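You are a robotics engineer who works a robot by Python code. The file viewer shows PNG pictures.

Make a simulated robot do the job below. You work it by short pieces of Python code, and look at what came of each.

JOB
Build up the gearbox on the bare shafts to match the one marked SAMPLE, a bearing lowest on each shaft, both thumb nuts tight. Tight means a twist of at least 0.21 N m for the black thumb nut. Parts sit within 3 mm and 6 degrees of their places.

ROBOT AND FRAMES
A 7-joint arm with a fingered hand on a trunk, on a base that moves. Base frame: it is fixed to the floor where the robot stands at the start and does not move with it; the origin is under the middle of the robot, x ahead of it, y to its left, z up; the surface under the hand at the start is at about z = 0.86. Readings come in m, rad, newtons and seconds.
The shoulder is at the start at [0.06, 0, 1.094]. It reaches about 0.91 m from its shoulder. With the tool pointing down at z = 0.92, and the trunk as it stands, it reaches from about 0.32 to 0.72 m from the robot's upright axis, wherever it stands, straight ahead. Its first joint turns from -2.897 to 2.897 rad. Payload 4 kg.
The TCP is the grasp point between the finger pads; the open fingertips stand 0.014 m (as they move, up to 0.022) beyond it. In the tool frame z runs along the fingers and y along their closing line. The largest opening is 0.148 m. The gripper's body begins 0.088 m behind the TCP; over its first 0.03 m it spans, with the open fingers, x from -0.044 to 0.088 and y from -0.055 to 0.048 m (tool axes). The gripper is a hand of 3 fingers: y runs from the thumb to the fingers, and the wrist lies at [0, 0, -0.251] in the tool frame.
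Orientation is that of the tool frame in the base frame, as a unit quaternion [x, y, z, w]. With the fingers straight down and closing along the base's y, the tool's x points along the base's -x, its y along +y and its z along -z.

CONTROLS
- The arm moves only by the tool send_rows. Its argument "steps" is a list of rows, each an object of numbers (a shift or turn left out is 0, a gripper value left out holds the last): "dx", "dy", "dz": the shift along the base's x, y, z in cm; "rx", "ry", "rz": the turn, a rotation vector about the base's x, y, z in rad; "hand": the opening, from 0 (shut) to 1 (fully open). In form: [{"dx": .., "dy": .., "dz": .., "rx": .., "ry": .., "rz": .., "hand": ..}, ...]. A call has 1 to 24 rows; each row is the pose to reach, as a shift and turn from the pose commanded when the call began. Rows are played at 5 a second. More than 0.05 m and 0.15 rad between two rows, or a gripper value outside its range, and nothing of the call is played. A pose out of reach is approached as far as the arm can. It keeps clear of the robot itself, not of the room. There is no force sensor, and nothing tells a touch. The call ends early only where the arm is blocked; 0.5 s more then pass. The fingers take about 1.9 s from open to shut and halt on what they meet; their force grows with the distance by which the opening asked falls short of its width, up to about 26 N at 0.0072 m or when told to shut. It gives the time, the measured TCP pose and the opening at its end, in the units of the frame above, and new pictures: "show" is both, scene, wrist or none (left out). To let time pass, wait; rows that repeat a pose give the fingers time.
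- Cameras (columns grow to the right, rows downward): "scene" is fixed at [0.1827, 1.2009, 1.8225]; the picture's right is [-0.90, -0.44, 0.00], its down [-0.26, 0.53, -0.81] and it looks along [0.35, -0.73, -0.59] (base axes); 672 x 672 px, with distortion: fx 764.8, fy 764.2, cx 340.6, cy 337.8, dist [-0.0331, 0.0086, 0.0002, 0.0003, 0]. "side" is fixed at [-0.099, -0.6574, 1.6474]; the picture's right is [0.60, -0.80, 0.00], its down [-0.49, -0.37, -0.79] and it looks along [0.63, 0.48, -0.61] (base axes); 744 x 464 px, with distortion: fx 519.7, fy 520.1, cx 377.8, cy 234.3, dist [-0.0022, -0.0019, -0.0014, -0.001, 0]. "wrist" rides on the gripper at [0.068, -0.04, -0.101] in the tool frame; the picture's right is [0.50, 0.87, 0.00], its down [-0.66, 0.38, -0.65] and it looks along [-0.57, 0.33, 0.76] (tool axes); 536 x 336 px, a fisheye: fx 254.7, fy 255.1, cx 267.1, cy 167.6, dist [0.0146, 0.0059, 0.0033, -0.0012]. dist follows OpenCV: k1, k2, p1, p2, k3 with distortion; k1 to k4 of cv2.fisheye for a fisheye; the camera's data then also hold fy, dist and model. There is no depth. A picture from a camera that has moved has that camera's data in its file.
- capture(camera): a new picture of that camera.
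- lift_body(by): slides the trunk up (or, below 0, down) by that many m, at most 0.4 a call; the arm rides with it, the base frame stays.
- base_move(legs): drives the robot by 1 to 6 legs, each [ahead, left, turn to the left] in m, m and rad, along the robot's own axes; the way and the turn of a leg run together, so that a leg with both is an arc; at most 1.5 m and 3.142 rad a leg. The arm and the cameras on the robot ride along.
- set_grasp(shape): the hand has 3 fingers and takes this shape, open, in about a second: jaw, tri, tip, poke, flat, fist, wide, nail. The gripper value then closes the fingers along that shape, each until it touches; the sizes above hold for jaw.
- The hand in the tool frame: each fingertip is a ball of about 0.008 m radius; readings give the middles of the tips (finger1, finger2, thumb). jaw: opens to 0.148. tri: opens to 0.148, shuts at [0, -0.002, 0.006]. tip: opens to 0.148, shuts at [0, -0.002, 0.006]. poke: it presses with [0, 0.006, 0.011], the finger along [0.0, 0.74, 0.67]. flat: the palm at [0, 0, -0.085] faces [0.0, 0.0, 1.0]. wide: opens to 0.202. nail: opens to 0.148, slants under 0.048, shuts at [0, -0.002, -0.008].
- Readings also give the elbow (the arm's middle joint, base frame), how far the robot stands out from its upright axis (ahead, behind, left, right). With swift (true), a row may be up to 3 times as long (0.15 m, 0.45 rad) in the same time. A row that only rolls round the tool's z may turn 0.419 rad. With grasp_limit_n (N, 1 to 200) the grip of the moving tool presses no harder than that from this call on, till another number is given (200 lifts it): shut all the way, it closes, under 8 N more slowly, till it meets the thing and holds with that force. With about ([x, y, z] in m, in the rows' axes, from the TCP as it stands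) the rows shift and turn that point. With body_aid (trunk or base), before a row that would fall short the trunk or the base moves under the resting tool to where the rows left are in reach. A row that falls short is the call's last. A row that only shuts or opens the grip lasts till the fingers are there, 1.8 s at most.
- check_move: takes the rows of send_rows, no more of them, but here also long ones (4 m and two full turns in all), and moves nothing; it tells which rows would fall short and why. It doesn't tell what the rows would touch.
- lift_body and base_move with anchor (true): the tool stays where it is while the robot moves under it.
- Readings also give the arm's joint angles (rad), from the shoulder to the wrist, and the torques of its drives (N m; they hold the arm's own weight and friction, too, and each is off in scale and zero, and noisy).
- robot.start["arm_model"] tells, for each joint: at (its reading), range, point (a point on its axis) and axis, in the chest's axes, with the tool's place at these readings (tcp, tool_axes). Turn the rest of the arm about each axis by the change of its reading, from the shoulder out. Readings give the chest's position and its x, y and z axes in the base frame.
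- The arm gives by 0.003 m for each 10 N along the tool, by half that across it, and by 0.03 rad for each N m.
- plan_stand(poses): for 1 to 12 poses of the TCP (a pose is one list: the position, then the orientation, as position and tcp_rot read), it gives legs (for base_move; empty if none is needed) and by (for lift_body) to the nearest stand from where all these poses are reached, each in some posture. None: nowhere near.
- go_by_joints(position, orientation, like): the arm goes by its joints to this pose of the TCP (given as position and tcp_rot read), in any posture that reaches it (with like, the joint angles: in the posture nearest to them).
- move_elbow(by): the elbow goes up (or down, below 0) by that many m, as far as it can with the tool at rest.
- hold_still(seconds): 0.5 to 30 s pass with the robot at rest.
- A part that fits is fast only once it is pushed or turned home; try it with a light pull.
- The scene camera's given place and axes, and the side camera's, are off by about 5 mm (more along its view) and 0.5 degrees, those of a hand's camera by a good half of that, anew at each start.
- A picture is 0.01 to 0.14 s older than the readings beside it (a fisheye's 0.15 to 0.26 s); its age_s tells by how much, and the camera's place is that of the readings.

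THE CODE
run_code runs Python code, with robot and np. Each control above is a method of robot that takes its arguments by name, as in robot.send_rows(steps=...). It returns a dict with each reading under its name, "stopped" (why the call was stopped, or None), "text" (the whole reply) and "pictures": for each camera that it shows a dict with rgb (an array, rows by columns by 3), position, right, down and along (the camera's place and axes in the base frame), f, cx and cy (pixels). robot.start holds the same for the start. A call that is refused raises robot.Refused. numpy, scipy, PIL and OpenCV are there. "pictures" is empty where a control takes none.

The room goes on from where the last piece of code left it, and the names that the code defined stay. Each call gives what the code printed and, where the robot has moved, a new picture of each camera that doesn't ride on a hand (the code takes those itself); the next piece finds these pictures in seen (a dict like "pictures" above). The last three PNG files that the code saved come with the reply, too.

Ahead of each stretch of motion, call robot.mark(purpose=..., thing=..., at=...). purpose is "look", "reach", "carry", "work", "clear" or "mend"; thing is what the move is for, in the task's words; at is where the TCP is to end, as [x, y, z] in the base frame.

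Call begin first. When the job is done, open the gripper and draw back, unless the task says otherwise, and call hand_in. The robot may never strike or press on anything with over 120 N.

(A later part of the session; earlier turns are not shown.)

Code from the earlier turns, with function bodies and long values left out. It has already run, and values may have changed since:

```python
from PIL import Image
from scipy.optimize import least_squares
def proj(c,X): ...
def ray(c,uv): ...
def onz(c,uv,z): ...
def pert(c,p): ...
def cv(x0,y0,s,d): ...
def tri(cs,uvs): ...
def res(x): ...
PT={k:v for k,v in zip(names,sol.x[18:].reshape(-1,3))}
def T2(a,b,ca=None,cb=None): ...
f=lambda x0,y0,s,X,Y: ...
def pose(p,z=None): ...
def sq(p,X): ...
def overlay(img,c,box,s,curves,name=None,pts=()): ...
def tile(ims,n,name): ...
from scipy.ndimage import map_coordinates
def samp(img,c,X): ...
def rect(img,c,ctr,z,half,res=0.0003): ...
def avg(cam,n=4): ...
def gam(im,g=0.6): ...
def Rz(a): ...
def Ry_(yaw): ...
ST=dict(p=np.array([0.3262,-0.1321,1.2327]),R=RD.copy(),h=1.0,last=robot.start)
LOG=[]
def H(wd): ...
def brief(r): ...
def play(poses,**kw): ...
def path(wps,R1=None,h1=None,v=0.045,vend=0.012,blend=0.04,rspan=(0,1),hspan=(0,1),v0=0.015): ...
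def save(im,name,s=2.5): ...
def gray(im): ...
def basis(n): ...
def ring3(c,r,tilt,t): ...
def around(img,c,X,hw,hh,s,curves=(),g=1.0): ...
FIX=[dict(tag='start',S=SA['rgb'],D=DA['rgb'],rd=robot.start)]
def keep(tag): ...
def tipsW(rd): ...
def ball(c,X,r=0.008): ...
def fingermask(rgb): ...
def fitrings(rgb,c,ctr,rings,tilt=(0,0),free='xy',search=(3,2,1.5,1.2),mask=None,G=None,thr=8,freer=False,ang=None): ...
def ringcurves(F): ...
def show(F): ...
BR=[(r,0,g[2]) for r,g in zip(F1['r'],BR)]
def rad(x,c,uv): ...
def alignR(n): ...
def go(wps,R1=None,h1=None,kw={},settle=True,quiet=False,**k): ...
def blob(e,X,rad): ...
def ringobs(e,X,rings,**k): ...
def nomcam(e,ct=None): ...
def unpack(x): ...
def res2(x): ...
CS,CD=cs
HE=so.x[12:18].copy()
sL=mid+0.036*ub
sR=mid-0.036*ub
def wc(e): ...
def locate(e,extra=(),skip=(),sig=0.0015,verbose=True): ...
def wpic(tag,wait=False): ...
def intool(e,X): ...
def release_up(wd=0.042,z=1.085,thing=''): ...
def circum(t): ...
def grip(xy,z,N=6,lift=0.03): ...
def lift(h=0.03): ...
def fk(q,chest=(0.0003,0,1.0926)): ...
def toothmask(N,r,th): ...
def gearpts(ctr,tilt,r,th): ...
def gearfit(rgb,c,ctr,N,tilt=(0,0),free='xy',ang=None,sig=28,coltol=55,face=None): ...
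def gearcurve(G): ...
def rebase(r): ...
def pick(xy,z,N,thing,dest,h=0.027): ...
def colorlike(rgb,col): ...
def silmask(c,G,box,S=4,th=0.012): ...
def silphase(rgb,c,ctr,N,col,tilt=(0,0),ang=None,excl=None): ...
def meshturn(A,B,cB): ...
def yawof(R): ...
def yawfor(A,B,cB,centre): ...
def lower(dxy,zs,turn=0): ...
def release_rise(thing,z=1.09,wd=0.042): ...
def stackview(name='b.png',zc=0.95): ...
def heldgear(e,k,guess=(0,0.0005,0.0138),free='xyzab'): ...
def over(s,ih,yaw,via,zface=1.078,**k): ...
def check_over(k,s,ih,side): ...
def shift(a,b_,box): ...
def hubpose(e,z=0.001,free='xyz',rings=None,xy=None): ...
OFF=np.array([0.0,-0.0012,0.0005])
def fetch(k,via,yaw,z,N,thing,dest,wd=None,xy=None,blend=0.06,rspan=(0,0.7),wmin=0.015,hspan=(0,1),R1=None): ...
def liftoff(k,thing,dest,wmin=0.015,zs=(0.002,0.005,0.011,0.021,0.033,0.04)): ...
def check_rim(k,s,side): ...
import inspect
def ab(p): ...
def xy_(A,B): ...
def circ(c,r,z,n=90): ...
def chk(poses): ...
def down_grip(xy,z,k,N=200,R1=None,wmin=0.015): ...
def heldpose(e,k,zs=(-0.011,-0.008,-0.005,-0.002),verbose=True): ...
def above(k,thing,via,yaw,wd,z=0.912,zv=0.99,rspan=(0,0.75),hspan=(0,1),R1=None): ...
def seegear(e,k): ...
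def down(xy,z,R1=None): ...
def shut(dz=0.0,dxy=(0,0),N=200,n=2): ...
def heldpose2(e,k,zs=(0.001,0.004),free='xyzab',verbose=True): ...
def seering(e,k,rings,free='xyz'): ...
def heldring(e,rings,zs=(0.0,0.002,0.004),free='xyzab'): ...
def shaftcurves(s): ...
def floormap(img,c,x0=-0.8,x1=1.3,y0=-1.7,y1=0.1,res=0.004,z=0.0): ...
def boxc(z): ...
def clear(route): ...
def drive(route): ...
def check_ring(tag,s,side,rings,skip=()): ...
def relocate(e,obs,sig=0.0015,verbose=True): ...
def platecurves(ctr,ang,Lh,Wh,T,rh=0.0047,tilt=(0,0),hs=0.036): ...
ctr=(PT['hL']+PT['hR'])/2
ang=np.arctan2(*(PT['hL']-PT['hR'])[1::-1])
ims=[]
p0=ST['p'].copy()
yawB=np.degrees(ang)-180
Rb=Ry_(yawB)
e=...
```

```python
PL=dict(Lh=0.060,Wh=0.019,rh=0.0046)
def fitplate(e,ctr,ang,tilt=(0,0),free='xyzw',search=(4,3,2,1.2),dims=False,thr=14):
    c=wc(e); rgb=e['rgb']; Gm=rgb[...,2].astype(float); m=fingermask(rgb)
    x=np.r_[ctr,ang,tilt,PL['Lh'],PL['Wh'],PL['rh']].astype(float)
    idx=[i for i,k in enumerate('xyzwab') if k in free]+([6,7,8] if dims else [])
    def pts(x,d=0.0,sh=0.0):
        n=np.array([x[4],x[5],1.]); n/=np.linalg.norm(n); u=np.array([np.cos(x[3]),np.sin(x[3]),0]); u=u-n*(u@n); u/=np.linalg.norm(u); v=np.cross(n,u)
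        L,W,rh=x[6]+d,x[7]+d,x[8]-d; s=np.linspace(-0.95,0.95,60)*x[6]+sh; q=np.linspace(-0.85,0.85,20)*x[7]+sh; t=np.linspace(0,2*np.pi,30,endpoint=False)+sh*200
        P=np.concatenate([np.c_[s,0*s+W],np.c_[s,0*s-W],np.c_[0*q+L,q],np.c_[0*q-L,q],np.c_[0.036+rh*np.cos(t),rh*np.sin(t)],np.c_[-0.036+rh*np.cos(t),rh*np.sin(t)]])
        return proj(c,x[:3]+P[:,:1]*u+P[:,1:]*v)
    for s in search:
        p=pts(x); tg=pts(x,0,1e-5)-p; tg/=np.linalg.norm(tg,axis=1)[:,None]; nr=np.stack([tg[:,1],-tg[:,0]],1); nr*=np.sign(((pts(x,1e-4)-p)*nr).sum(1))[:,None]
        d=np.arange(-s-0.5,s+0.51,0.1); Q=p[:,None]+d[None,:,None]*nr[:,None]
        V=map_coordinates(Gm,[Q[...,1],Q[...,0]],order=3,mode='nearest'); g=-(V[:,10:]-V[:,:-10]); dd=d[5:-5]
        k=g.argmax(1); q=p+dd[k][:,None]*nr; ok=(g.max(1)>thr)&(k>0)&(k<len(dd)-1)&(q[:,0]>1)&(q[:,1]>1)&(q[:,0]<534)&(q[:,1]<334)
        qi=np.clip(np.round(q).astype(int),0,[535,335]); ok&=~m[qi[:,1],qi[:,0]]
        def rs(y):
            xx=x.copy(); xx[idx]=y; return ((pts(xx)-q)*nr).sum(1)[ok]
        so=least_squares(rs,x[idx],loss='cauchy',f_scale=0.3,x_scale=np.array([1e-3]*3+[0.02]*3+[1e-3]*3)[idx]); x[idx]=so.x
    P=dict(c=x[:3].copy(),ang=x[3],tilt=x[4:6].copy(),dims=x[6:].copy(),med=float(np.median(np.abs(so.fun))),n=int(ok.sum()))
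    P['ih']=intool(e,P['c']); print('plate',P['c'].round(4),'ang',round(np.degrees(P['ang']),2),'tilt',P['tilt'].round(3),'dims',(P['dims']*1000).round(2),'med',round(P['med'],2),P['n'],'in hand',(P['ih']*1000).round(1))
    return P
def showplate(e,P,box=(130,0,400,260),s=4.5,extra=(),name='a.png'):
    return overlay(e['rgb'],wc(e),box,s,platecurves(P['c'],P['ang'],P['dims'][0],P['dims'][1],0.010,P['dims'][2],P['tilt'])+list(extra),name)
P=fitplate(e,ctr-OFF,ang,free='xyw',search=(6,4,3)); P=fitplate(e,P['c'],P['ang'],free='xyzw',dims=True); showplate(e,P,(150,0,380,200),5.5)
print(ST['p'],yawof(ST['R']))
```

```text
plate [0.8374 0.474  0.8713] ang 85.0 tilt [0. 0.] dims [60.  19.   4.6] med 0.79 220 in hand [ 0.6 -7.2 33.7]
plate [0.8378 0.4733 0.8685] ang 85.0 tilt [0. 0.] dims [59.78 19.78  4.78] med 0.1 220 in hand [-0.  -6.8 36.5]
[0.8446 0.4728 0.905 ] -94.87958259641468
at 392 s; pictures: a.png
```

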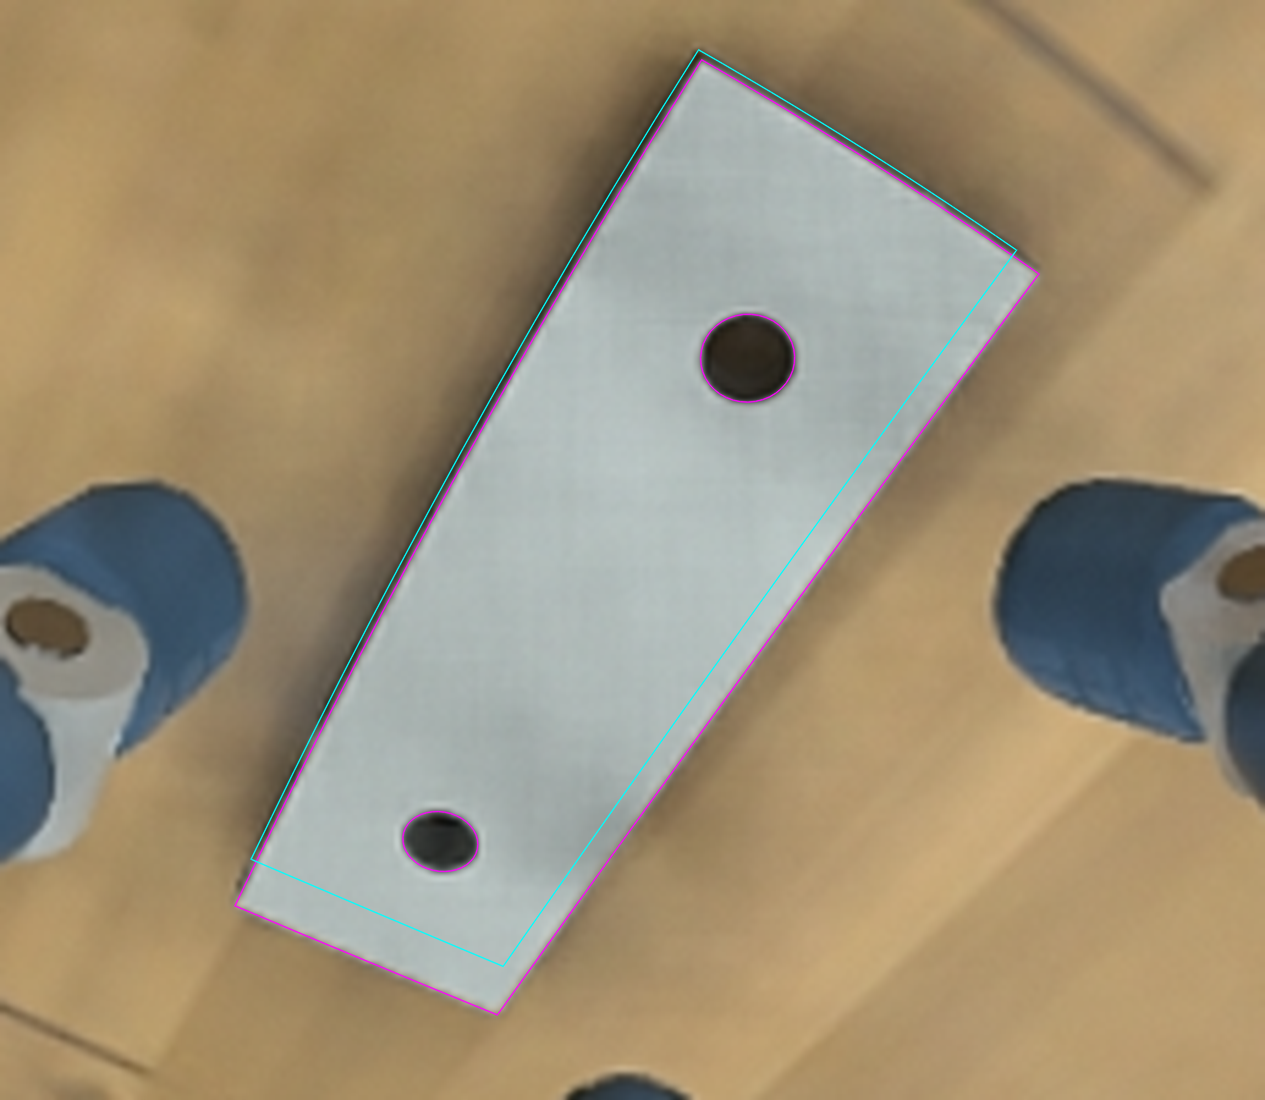

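```python
PL.update(Lh=0.0598,Wh=0.0198,rh=0.00478); Ptab=P
ims=[]
for tg in ('blueB_down2','blueB_grip2','blueB_creep'):
    x=[x for x in LOG if x['tag']==tg][-1]
    Q=fitplate(x,ctr+[-0.001,0.001,-0.002],ang,free='xyw',search=(5,4,3)); Q=fitplate(x,Q['c'],Q['ang'],free='xyzw')
    Fg,Gg,ihg=heldpose(x,'blueB',verbose=False); print(' gear face z',Gg['c'][2].round(4),'plate top',Q['c'][2].round(4))
    u=np.array([np.cos(Q['ang']),np.sin(Q['ang']),0]); v=np.array([-u[1],u[0],0]); c_=wc(x)
    dz=np.arange(-0.003,0.016,0.0001); s=np.linspace(0.0,0.05,40)
    W=Q['c']+PL['Wh']*v+s[:,None,None]*u-dz[None,:,None]*np.array([0,0,1.])
    prof=samp(x['rgb'],c_,W.reshape(-1,3)).reshape(len(s),len(dz),3).mean(0)
    g=prof[10:,0]-prof[:-10,0]; print(' top edge at',dz[5:-5][g.argmin()].round(4),'bottom edge at',dz[5:-5][g.argmax()].round(4), prof[::10,0].round(0))
    cv_=platecurves(Q['c'],Q['ang'],PL['Lh'],PL['Wh'],0.010,PL['rh'])+[(platecurves(Q['c'],Q['ang'],PL['Lh'],PL['Wh'],0.008)[1][0],(255,255,0))]
    ims.append(around(x['rgb'],c_,Q['c']+0.02*u,75,35,8,cv_))
tile(ims[:2],1,'a.png')
```

```text
plate [0.8359 0.4728 0.8698] ang 85.29 tilt [0. 0.] dims [59.8  19.8   4.78] med 0.11 172 in hand [-68.2  92.3   6.4]
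plate [0.8365 0.4727 0.8694] ang 85.33 tilt [0. 0.] dims [59.8  19.8   4.78] med 0.1 170 in hand [-68.6  92.8   6.8]
 gear face z 0.8718 plate top 0.8694
 top edge at -0.0 bottom edge at 0.0096 [204. 207. 207. 145.  86.  84.  86.  84.  83.  81.  75.  67.  78. 114. 131. 139. 148. 159. 169.]
plate [0.8361 0.4725 0.8698] ang 85.48 tilt [0. 0.] dims [59.8  19.8   4.78] med 0.19 149 in hand [-68.6  92.8   3.3]
plate [0.8365 0.4725 0.8696] ang 85.48 tilt [0. 0.] dims [59.8  19.8   4.78] med 0.19 147 in hand [-68.8  93.2   3.5]
 gear face z 0.8723 plate top 0.8696
 top edge at -0.0001 bottom edge at 0.0095 [206. 209. 208. 140.  84.  84.  85.  84.  82.  80.  74.  66.  77. 116. 133. 144. 155. 166. 175.]
plate [0.8375 0.4722 0.8698] ang 85.25 tilt [0. 0.] dims [59.8  19.8   4.78] med 0.11 168 in hand [-68.9  94.9  44.8]
plate [0.8371 0.4722 0.8701] ang 85.24 tilt [0. 0.] dims [59.8  19.8   4.78] med 0.1 167 in hand [-68.7  94.5  44.5]
 gear face z 0.9067 plate top 0.8701
 top edge at -0.0001 bottom edge at 0.0095 [205. 209. 197. 143.  91.  82.  85.  85.  82.  78.  71.  67.  79. 105. 121. 129. 138. 147. 156.]
at 392 s; pictures: a.png
```

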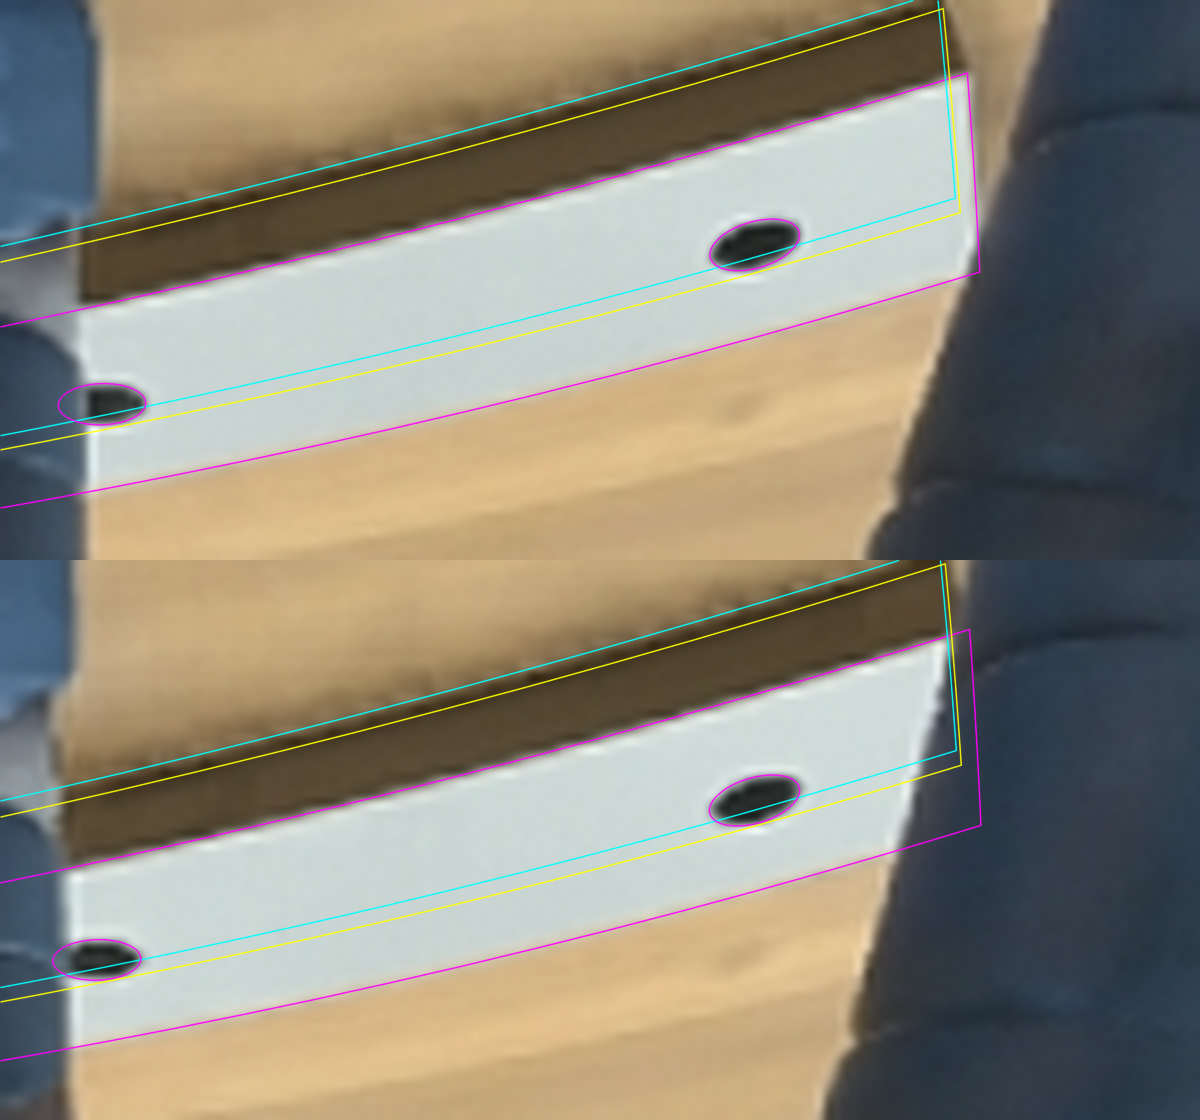

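```python
P=Ptab; Rb=Ry_(np.degrees(P['ang'])-180); tg=P['c']-Rb@np.array([0,-0.0089,0]); print(tg)
ps=path([[tg[0],tg[1],0.895],[tg[0],tg[1],0.8727]],Rb,None,blend=0.01,v0=0.010,vend=0.006); l=ps[-1]
r=play(ps+[(l[0],l[1],None),(l[0],l[1],0.0)]+[(l[0],l[1],None)]*3,grasp_limit_n=7.5); brief(r)
def heldplate(e,ih,dang=0.0,tilt=(0,0)):
    c=wc(e); o=e['cp']+(c['t']-pert(nomcam(e),HE)['t']); a0=np.radians(yawof(e['cR'])+180)+dang
    Q=fitplate(e,o+e['cR']@np.array(ih),a0,tilt,free='xyw',search=(8,5,3)); Q=fitplate(e,Q['c'],Q['ang'],tilt,free='xyzwab',search=(3,2,1.5,1.2)); return Q
e=wpic('bridge_grip'); Q=heldplate(e,[0,-0.009,0.0055]); showplate(e,Q)
```

```text
[0.8467 0.4726 0.8685]
t 394.5 pos [0.8472, 0.4744, 0.8748] err mm [0.5 1.8 2.1] rot err [-0.    -0.003  0.007] w 0.0533 stopped None
   tips [[0.0278, 0.0166, 0.0054], [-0.0282, 0.0163, 0.0049], [-0.0007, -0.0355, 0.0059]] q [-0.241, 1.051, 0.159, 1.173, -0.175, 0.927, 0.501] tq [-0.18, -18.49, 0.86, -5.82, -0.07, 0.25, 0.04] chest [0.2264, 0.288, 1.1553]
plate [0.8377 0.4715 0.8672] ang 85.13 tilt [0. 0.] dims [59.8  19.8   4.78] med 0.9 195 in hand [-1.8 -8.8  5.5]
plate [0.8375 0.4723 0.8694] ang 85.14 tilt [ 0.01  -0.001] dims [59.8  19.8   4.78] med 0.1 195 in hand [-1.1 -9.1  3.3]
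at 394 s; pictures: scene, side, a.png
```

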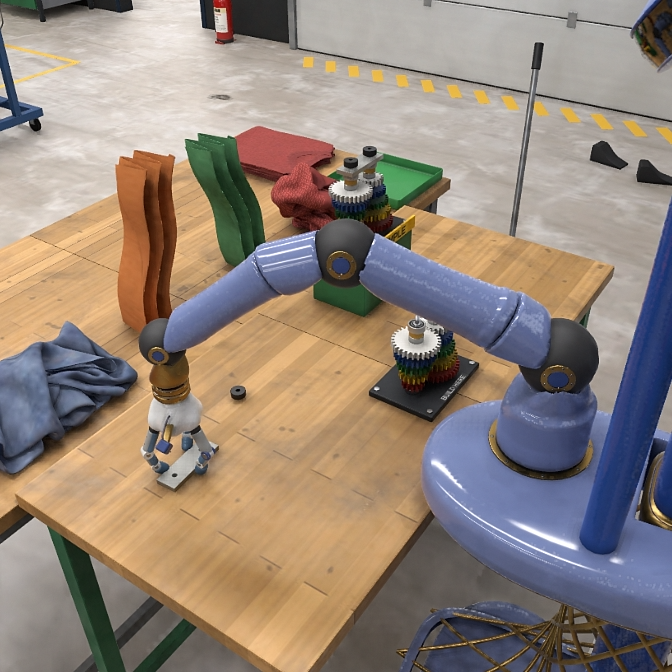

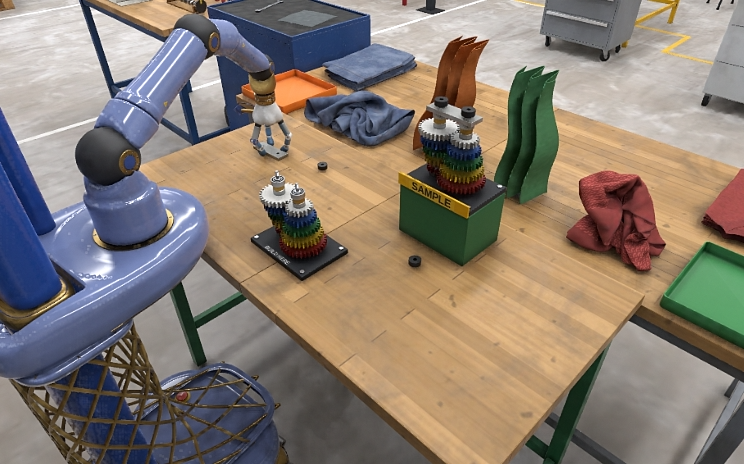

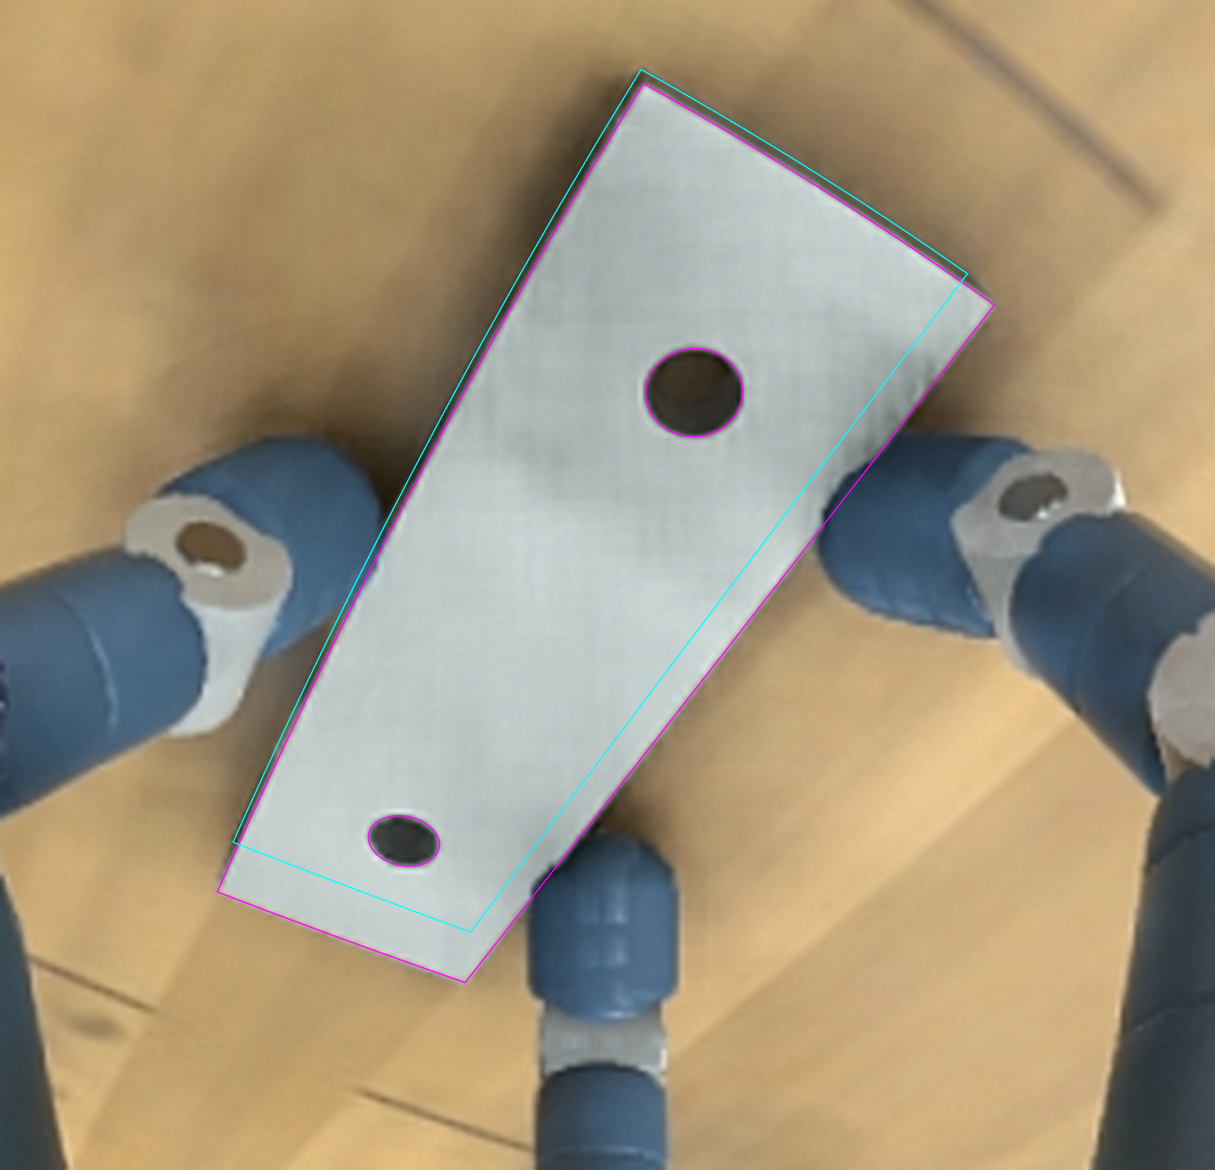

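```python
mid=(sL+sR)/2
e=liftoff('bridge','bridge plate',[mid[0],mid[1],1.046],wmin=0.04,zs=(0.002,0.004,0.008,0.014,0.021,0.027,0.030))
e=wpic('bridge_lift',True); Q=heldplate(e,Q['ih']); showplate(e,Q); print(ST['last']['joint torques'],ST['last']['fingertips'])
```

```text
t 396.4 pos [0.8469, 0.4726, 0.9037] err mm [0.2 0.  1. ] rot err [-0.003  0.     0.008] w 0.0525 stopped None
   tips [[0.0245, 0.0149, 0.0047], [-0.0256, 0.0165, 0.0054], [-0.0002, -0.036, 0.0056]] q [-0.237, 1.0, 0.162, 1.175, -0.169, 0.977, 0.497] tq [-0.55, -20.05, 0.93, -6.9, 0.03, 0.06, 0.04] chest [0.2265, 0.288, 1.1553]
circum (array([-0.0012, -0.0041]), np.float64(0.03193451106106427))
plate [0.8361 0.4724 0.8994] ang 85.35 tilt [0. 0.] dims [59.8  19.8   4.78] med 0.19 189 in hand [ -1.  -10.5   3.3]
plate [0.8361 0.4724 0.8994] ang 85.3 tilt [0.001 0.008] dims [59.8  19.8   4.78] med 0.11 189 in hand [ -1.  -10.5   3.3]
[-0.38, -20.3, 1.01, -6.56, 0.0, -0.02, 0.08] [[0.0245, 0.0149, 0.0047], [-0.0256, 0.0165, 0.0054], [-0.0002, -0.036, 0.0056]]
at 397 s; pictures: scene, side, a.png
```

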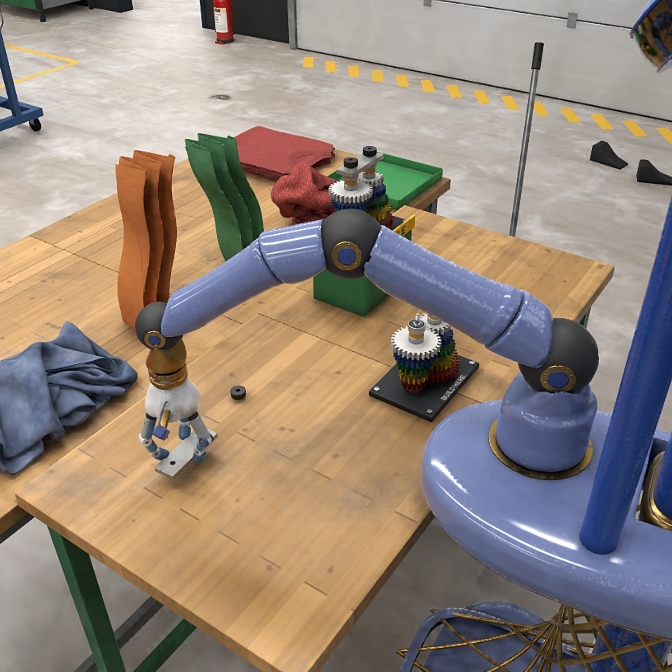

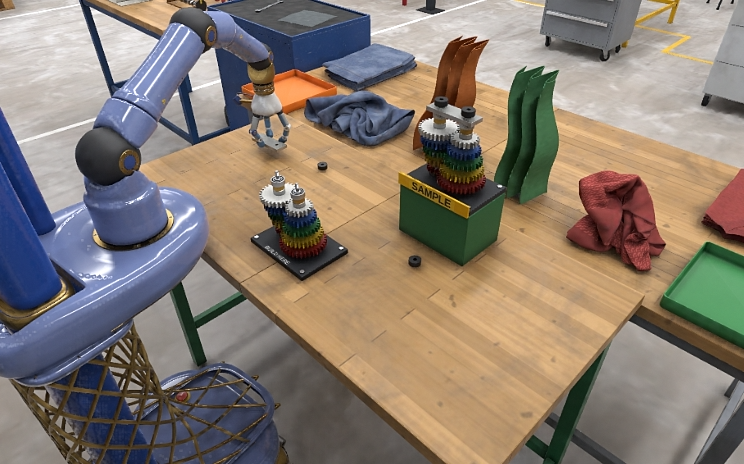

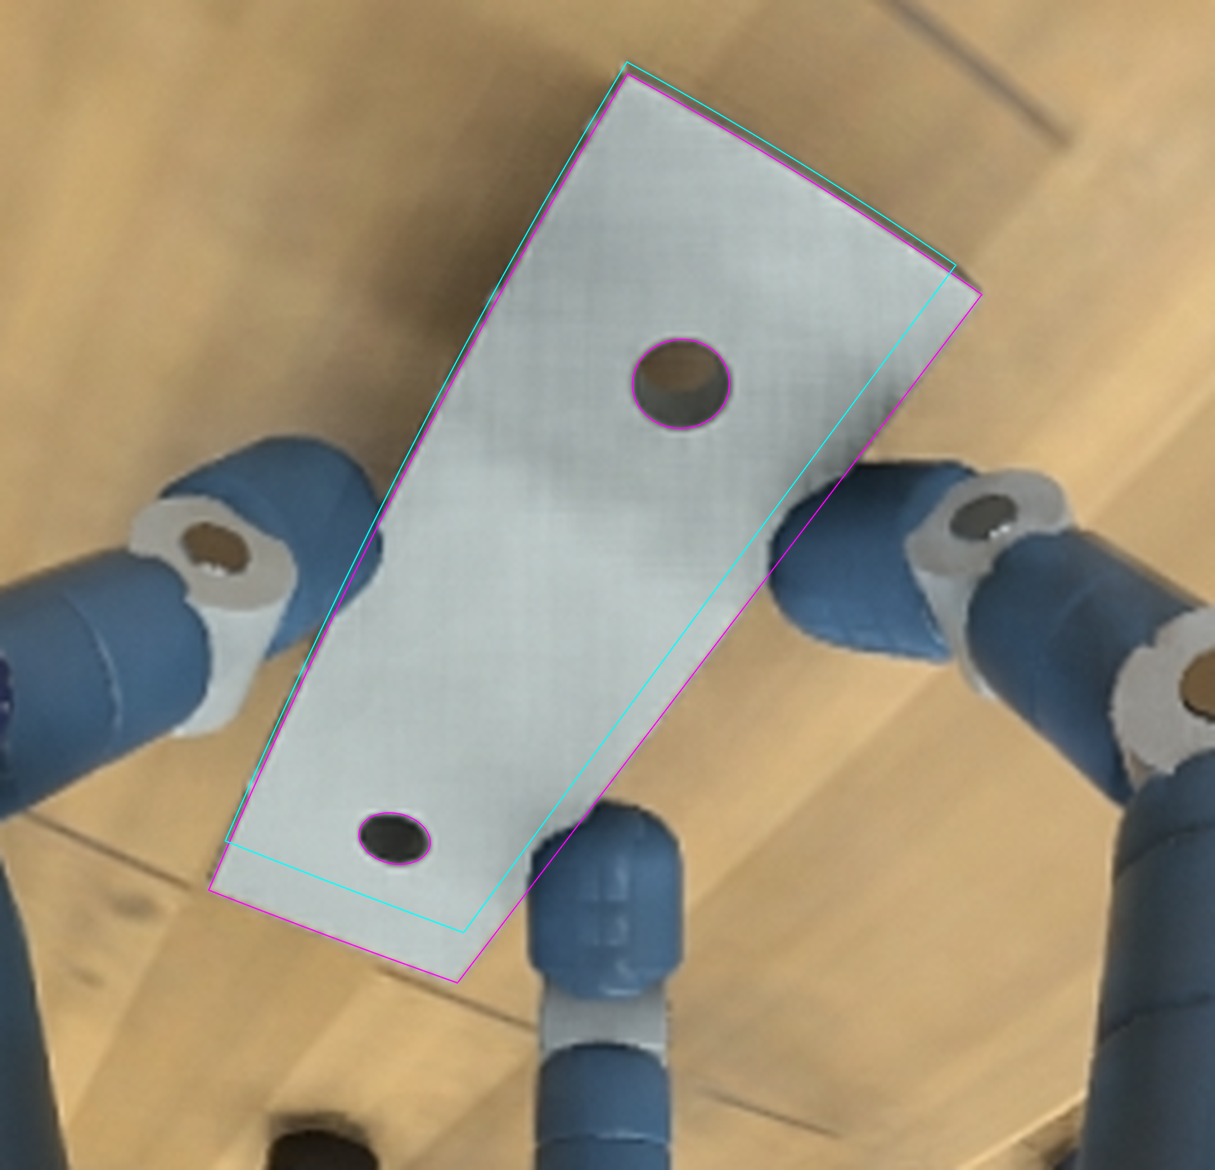

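```python
LINE=np.arctan2(*(sL-sR)[::-1]); yw=yawof(ST['R'])+np.degrees(LINE-Q['ang'])-0.4; print(np.degrees(LINE),yw)
OFF[:]=[-0.0010,-0.0005,0.0]; Qh=Q
over(mid,Q['ih'],yw,[[0.725,0.25,0.925],[0.665,0.15,1.087]],zface=1.069,v=0.028,v0=0.007,vend=0.009)
assert ST['last']['gripper_width']>0.04
e=wpic('bridge_over',True); Q=heldplate(e,Qh['ih'],dang=Qh['ang']-np.radians(85.0)); 
showplate(e,Q,(0,0,536,336),2.5,extra=shaftcurves(sL)+shaftcurves(sR)); stackview(zc=1.02)
```

```text
81.94756134166344 -98.75780417132385
t 401.9 pos [0.5657, 0.0925, 1.0737] err mm [0.5 1.4 1.4] rot err [-0.006 -0.005  0.007] w 0.0001 stopped None
   tips [[0.0061, 0.0034, 0.0072], [-0.0055, 0.0031, 0.0062], [0.0005, -0.0066, 0.0065]] q [0.625, 0.058, 0.017, 2.152, 0.0, 0.925, -0.464] tq [0.16, -7.68, -0.3, -6.09, 0.03, -0.09, 0.05] chest [0.2262, 0.2879, 1.1553]
Traceback (most recent call last):
  File "code160", line 4, in <module>
    assert ST['last']['gripper_width']>0.04
           ^^^^^^^^^^^^^^^^^^^^^^^^^^^^^^^^
AssertionError
at 402 s; pictures: scene, side
```

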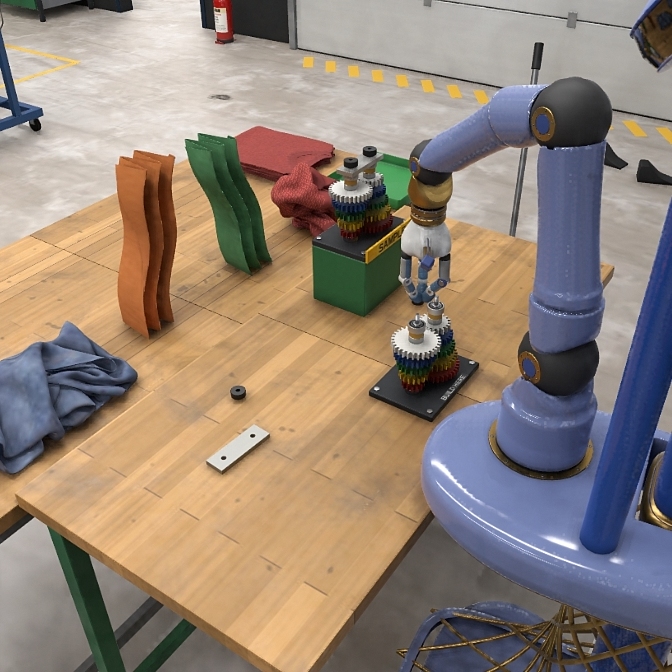

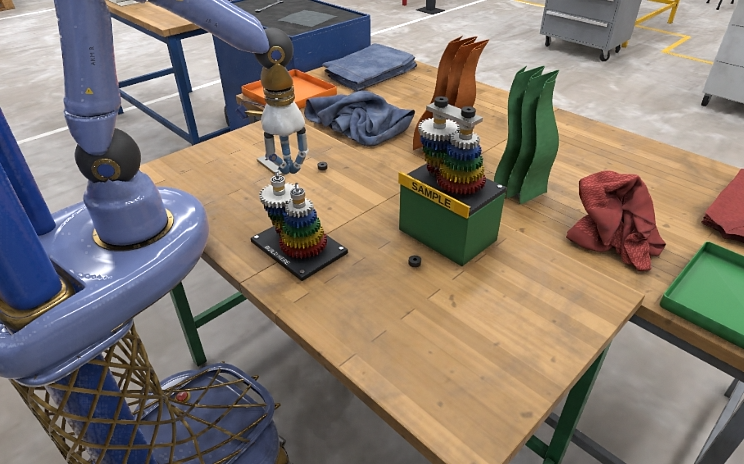

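```python
S=seen['scene']['rgb']; D=seen['side']['rgb']
h1=np.ravel(onz(CS,np.array([223.,461.]),0.871)); h2=np.ravel(onz(CS,np.array([252.,435.5]),0.871)); c0_=(h1+h2)/2; a0=np.arctan2(*(h1-h2)[1::-1]); print(c0_,np.degrees(a0))
es=dict(rgb=S,loc=CS,cp=ST['p'],cR=ST['R'],cam=LOG[-1]['cam'])
_fm=fingermask
fingermask=lambda rgb: np.zeros((700,700),bool) if rgb.shape[0]>400 else _fm(rgb)
src=inspect.getsource(fitplate).replace("(q[:,0]<534)&(q[:,1]<334)","(q[:,0]<rgb.shape[1]-2)&(q[:,1]<rgb.shape[0]-2)").replace("[535,335]","[rgb.shape[1]-1,rgb.shape[0]-1]"); exec(src)
Ps=fitplate(es,c0_,a0,free='xyw',search=(3,2,1.2))
Image.fromarray(around(S,CS,Ps['c'],50,40,10,platecurves(Ps['c'],Ps['ang'],PL['Lh'],PL['Wh'],0.009,PL['rh']))).save('a.png')
```

```text
[0.7765 0.4047 0.871 ] 81.33132325730108
plate [0.7786 0.4008 0.871 ] ang 77.08 tilt [0. 0.] dims [59.8  19.8   4.78] med 0.09 220 in hand [-914.8  318.4  787.9]
at 402 s; pictures: a.png
```

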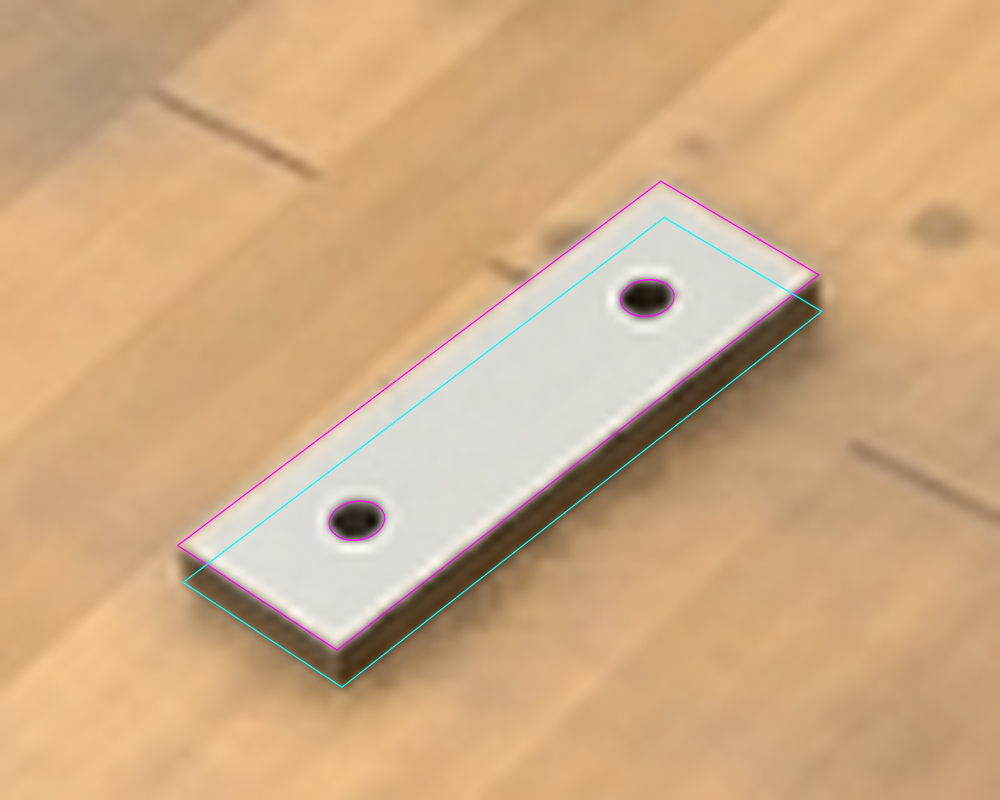

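```python
import inspect
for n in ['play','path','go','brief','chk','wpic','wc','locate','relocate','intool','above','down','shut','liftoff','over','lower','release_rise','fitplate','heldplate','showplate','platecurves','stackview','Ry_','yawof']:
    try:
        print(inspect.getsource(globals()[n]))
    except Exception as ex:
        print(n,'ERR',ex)
print(ST['p'],yawof(ST['R']),ST['h'])
print(Ps,PL)
```

```text
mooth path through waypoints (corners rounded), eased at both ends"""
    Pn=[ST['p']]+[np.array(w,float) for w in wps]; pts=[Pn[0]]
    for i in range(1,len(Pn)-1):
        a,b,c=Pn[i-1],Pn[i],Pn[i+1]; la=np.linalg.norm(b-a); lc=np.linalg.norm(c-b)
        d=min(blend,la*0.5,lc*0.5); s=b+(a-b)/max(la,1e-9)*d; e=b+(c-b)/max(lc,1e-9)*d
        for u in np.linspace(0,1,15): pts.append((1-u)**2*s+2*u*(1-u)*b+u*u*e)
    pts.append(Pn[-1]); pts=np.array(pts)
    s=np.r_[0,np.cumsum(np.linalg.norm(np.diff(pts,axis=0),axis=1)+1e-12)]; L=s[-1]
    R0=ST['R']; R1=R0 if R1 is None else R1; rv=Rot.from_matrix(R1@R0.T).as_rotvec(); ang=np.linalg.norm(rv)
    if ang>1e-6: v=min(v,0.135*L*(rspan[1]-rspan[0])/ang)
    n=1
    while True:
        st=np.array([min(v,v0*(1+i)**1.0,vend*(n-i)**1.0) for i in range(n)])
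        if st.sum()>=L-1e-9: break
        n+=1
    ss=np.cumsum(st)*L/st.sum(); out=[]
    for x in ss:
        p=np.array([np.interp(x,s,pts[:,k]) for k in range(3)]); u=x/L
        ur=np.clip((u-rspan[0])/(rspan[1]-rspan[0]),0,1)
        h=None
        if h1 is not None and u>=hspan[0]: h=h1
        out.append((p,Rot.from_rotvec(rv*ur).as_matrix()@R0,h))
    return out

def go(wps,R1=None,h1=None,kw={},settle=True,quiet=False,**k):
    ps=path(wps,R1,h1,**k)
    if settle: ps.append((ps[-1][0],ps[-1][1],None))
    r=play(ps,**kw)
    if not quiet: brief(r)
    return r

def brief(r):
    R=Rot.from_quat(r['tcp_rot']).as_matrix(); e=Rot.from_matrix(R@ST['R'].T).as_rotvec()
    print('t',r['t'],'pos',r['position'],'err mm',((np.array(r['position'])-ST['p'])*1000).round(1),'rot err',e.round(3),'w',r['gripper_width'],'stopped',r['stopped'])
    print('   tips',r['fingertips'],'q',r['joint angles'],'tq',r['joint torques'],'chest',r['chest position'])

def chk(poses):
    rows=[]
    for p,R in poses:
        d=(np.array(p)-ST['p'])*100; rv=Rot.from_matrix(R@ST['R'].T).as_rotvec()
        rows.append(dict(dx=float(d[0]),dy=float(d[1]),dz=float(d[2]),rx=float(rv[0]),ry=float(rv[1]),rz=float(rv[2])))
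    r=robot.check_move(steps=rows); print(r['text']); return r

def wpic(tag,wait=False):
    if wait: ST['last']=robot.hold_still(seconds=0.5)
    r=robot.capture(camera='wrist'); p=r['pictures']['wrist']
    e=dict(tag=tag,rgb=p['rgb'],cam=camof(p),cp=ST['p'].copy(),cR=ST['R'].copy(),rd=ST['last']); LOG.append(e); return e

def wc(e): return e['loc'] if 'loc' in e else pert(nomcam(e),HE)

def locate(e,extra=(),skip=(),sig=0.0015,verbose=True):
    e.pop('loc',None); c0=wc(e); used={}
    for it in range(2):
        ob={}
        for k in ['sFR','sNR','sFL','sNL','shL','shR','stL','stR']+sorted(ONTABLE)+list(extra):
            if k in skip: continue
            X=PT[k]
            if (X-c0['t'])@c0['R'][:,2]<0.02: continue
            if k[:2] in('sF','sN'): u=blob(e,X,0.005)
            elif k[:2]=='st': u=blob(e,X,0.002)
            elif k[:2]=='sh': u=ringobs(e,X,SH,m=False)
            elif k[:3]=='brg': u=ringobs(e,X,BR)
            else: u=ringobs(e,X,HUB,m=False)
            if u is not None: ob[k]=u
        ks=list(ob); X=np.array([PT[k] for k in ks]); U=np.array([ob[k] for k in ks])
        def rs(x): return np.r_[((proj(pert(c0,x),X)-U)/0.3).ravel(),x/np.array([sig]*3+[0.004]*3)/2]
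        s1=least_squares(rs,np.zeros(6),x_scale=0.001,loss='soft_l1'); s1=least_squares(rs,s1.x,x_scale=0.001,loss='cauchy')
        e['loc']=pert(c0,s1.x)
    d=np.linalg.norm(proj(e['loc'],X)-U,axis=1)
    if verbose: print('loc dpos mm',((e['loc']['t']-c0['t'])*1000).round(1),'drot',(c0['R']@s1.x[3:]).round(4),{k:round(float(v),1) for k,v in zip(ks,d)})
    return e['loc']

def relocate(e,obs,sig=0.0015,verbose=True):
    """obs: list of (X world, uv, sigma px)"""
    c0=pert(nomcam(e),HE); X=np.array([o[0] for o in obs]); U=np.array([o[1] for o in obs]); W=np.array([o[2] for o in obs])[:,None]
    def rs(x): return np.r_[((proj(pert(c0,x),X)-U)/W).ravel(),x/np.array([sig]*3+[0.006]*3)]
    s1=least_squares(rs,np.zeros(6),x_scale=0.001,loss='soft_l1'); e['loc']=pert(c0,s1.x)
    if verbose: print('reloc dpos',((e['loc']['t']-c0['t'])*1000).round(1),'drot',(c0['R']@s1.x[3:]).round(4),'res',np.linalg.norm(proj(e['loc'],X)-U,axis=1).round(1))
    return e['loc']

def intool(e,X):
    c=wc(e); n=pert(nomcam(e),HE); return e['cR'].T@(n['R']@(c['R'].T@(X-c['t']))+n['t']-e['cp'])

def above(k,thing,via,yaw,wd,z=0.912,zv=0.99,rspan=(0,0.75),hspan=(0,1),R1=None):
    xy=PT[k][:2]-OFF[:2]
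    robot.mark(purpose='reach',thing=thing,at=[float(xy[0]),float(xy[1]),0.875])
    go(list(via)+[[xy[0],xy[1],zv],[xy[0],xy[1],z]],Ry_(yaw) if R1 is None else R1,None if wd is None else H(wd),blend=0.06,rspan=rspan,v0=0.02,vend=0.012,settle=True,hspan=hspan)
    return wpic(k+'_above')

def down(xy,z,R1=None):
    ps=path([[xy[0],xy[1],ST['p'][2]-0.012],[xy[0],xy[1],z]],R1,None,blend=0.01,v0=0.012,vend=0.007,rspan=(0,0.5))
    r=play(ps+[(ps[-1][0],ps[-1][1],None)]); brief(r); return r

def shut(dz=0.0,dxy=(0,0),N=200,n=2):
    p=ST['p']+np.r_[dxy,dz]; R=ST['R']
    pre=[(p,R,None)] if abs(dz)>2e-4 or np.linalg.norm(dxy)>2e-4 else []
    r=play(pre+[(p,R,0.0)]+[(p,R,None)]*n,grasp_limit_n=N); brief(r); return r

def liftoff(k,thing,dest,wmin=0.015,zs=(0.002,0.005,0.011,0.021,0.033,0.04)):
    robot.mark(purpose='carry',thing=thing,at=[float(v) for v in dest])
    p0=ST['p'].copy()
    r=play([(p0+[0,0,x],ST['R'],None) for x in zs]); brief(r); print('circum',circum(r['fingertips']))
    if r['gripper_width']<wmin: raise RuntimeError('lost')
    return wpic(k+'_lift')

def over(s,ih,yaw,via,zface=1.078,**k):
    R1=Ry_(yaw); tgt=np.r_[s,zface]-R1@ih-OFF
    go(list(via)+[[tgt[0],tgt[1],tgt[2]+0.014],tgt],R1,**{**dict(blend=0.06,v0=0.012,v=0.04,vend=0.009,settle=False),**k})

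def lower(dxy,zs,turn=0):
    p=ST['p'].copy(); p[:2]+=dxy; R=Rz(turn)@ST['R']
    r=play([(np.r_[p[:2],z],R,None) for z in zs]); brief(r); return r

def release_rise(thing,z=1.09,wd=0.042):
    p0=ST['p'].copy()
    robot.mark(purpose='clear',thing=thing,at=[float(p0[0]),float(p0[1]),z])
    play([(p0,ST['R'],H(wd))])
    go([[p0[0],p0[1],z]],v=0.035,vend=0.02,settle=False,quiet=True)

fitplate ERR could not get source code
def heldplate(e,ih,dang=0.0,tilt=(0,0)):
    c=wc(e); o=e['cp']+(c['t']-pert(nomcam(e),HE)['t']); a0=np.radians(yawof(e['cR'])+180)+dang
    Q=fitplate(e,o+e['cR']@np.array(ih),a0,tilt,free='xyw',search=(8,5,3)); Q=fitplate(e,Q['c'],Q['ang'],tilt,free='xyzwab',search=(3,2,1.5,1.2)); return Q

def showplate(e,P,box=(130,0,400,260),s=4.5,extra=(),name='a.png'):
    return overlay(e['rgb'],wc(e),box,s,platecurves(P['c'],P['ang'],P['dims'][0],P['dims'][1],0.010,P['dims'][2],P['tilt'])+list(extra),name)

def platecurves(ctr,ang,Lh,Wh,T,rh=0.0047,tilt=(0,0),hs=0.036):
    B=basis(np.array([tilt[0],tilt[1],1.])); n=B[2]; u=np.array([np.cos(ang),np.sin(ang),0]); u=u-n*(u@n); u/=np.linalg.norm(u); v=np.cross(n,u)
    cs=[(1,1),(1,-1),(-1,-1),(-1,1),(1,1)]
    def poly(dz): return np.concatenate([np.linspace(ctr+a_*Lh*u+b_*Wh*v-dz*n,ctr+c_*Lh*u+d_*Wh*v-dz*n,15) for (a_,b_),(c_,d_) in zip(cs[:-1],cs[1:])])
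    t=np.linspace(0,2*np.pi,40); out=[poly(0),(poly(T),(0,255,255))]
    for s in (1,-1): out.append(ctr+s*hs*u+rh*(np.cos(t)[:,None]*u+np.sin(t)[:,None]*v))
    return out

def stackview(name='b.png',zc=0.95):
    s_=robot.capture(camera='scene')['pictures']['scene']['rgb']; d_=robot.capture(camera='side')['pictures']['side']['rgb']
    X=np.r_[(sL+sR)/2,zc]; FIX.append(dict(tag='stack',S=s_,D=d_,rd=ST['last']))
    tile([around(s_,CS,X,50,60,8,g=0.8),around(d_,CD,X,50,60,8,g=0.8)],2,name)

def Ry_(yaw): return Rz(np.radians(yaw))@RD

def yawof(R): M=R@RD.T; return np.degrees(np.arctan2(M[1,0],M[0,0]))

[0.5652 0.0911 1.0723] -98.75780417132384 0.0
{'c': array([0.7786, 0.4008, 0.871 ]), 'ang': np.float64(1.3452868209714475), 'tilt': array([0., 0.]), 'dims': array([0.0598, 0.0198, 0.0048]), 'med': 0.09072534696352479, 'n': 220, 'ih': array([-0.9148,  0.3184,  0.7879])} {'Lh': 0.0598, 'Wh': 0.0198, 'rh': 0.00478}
at 402 s; pictures: none, as the robot has not moved
```

```python
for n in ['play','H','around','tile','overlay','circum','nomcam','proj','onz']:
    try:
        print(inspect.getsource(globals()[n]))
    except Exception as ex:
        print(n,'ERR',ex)
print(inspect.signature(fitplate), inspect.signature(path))
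s_=robot.capture(camera='scene')['pictures']['scene']['rgb']; d_=robot.capture(camera='side')['pictures']['side']['rgb']
from PIL import Image
Image.fromarray(s_).resize((1344,1344),Image.LANCZOS).save('s.png'); Image.fromarray(d_).resize((1488,928),Image.LANCZOS).save('d.png')
print(ST['last']['text'])
```

```text
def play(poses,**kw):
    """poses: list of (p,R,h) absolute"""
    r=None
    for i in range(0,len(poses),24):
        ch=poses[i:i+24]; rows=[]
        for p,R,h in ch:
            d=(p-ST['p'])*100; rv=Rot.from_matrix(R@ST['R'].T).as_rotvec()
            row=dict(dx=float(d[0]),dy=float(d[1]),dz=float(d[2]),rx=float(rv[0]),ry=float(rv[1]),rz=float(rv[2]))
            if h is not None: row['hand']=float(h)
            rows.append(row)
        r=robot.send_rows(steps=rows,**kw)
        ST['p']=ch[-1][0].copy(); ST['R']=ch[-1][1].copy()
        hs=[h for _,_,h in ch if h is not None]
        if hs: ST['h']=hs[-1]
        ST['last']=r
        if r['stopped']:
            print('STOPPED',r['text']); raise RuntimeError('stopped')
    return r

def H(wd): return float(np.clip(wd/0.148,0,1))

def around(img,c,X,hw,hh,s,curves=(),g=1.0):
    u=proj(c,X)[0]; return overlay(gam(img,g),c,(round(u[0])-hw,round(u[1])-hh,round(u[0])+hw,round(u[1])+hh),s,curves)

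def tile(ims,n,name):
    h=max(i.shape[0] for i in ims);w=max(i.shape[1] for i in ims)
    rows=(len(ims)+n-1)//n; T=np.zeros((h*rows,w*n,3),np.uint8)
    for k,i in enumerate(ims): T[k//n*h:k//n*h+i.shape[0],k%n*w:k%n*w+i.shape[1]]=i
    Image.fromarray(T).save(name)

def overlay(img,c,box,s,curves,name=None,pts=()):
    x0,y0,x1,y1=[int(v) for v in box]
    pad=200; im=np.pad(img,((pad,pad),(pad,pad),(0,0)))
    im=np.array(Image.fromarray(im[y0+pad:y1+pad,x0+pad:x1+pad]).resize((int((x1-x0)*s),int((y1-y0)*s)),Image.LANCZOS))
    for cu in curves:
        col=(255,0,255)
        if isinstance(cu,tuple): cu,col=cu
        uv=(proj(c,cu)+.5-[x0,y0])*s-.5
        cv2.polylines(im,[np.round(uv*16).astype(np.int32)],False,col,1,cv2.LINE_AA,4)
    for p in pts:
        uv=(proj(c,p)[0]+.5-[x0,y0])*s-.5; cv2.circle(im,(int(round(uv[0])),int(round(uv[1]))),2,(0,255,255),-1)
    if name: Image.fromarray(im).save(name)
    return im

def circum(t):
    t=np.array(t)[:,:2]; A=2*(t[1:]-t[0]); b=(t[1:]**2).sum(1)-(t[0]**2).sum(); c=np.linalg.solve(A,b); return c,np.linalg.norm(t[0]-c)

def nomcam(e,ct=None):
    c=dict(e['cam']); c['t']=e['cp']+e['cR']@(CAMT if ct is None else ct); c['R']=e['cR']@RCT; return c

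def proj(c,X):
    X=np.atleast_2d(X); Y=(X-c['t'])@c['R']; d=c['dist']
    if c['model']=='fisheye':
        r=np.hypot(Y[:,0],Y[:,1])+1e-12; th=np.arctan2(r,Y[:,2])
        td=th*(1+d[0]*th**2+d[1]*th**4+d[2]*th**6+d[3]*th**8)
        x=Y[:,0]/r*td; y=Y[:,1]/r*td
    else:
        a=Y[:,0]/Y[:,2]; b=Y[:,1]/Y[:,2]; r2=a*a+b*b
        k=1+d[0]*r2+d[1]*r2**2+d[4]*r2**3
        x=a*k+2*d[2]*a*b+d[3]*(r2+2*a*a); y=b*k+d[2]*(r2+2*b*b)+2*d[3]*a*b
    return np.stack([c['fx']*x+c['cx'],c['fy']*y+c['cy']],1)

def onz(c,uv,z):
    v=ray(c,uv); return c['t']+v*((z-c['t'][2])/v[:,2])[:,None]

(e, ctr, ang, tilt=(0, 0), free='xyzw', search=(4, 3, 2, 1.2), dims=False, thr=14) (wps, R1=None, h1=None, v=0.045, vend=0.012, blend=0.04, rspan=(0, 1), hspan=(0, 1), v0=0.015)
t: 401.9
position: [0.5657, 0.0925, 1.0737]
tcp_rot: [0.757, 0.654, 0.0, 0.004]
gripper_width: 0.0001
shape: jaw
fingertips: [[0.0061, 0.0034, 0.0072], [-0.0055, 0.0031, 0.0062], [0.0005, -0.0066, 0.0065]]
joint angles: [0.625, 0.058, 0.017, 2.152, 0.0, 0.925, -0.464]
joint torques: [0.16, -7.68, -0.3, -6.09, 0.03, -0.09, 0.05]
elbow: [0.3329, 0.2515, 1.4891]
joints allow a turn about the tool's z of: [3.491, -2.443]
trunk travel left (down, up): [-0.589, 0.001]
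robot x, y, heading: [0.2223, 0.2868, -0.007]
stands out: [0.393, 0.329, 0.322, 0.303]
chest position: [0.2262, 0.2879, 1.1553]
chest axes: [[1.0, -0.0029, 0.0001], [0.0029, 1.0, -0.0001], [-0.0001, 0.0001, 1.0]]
at 402 s; pictures: s.png, d.png
```

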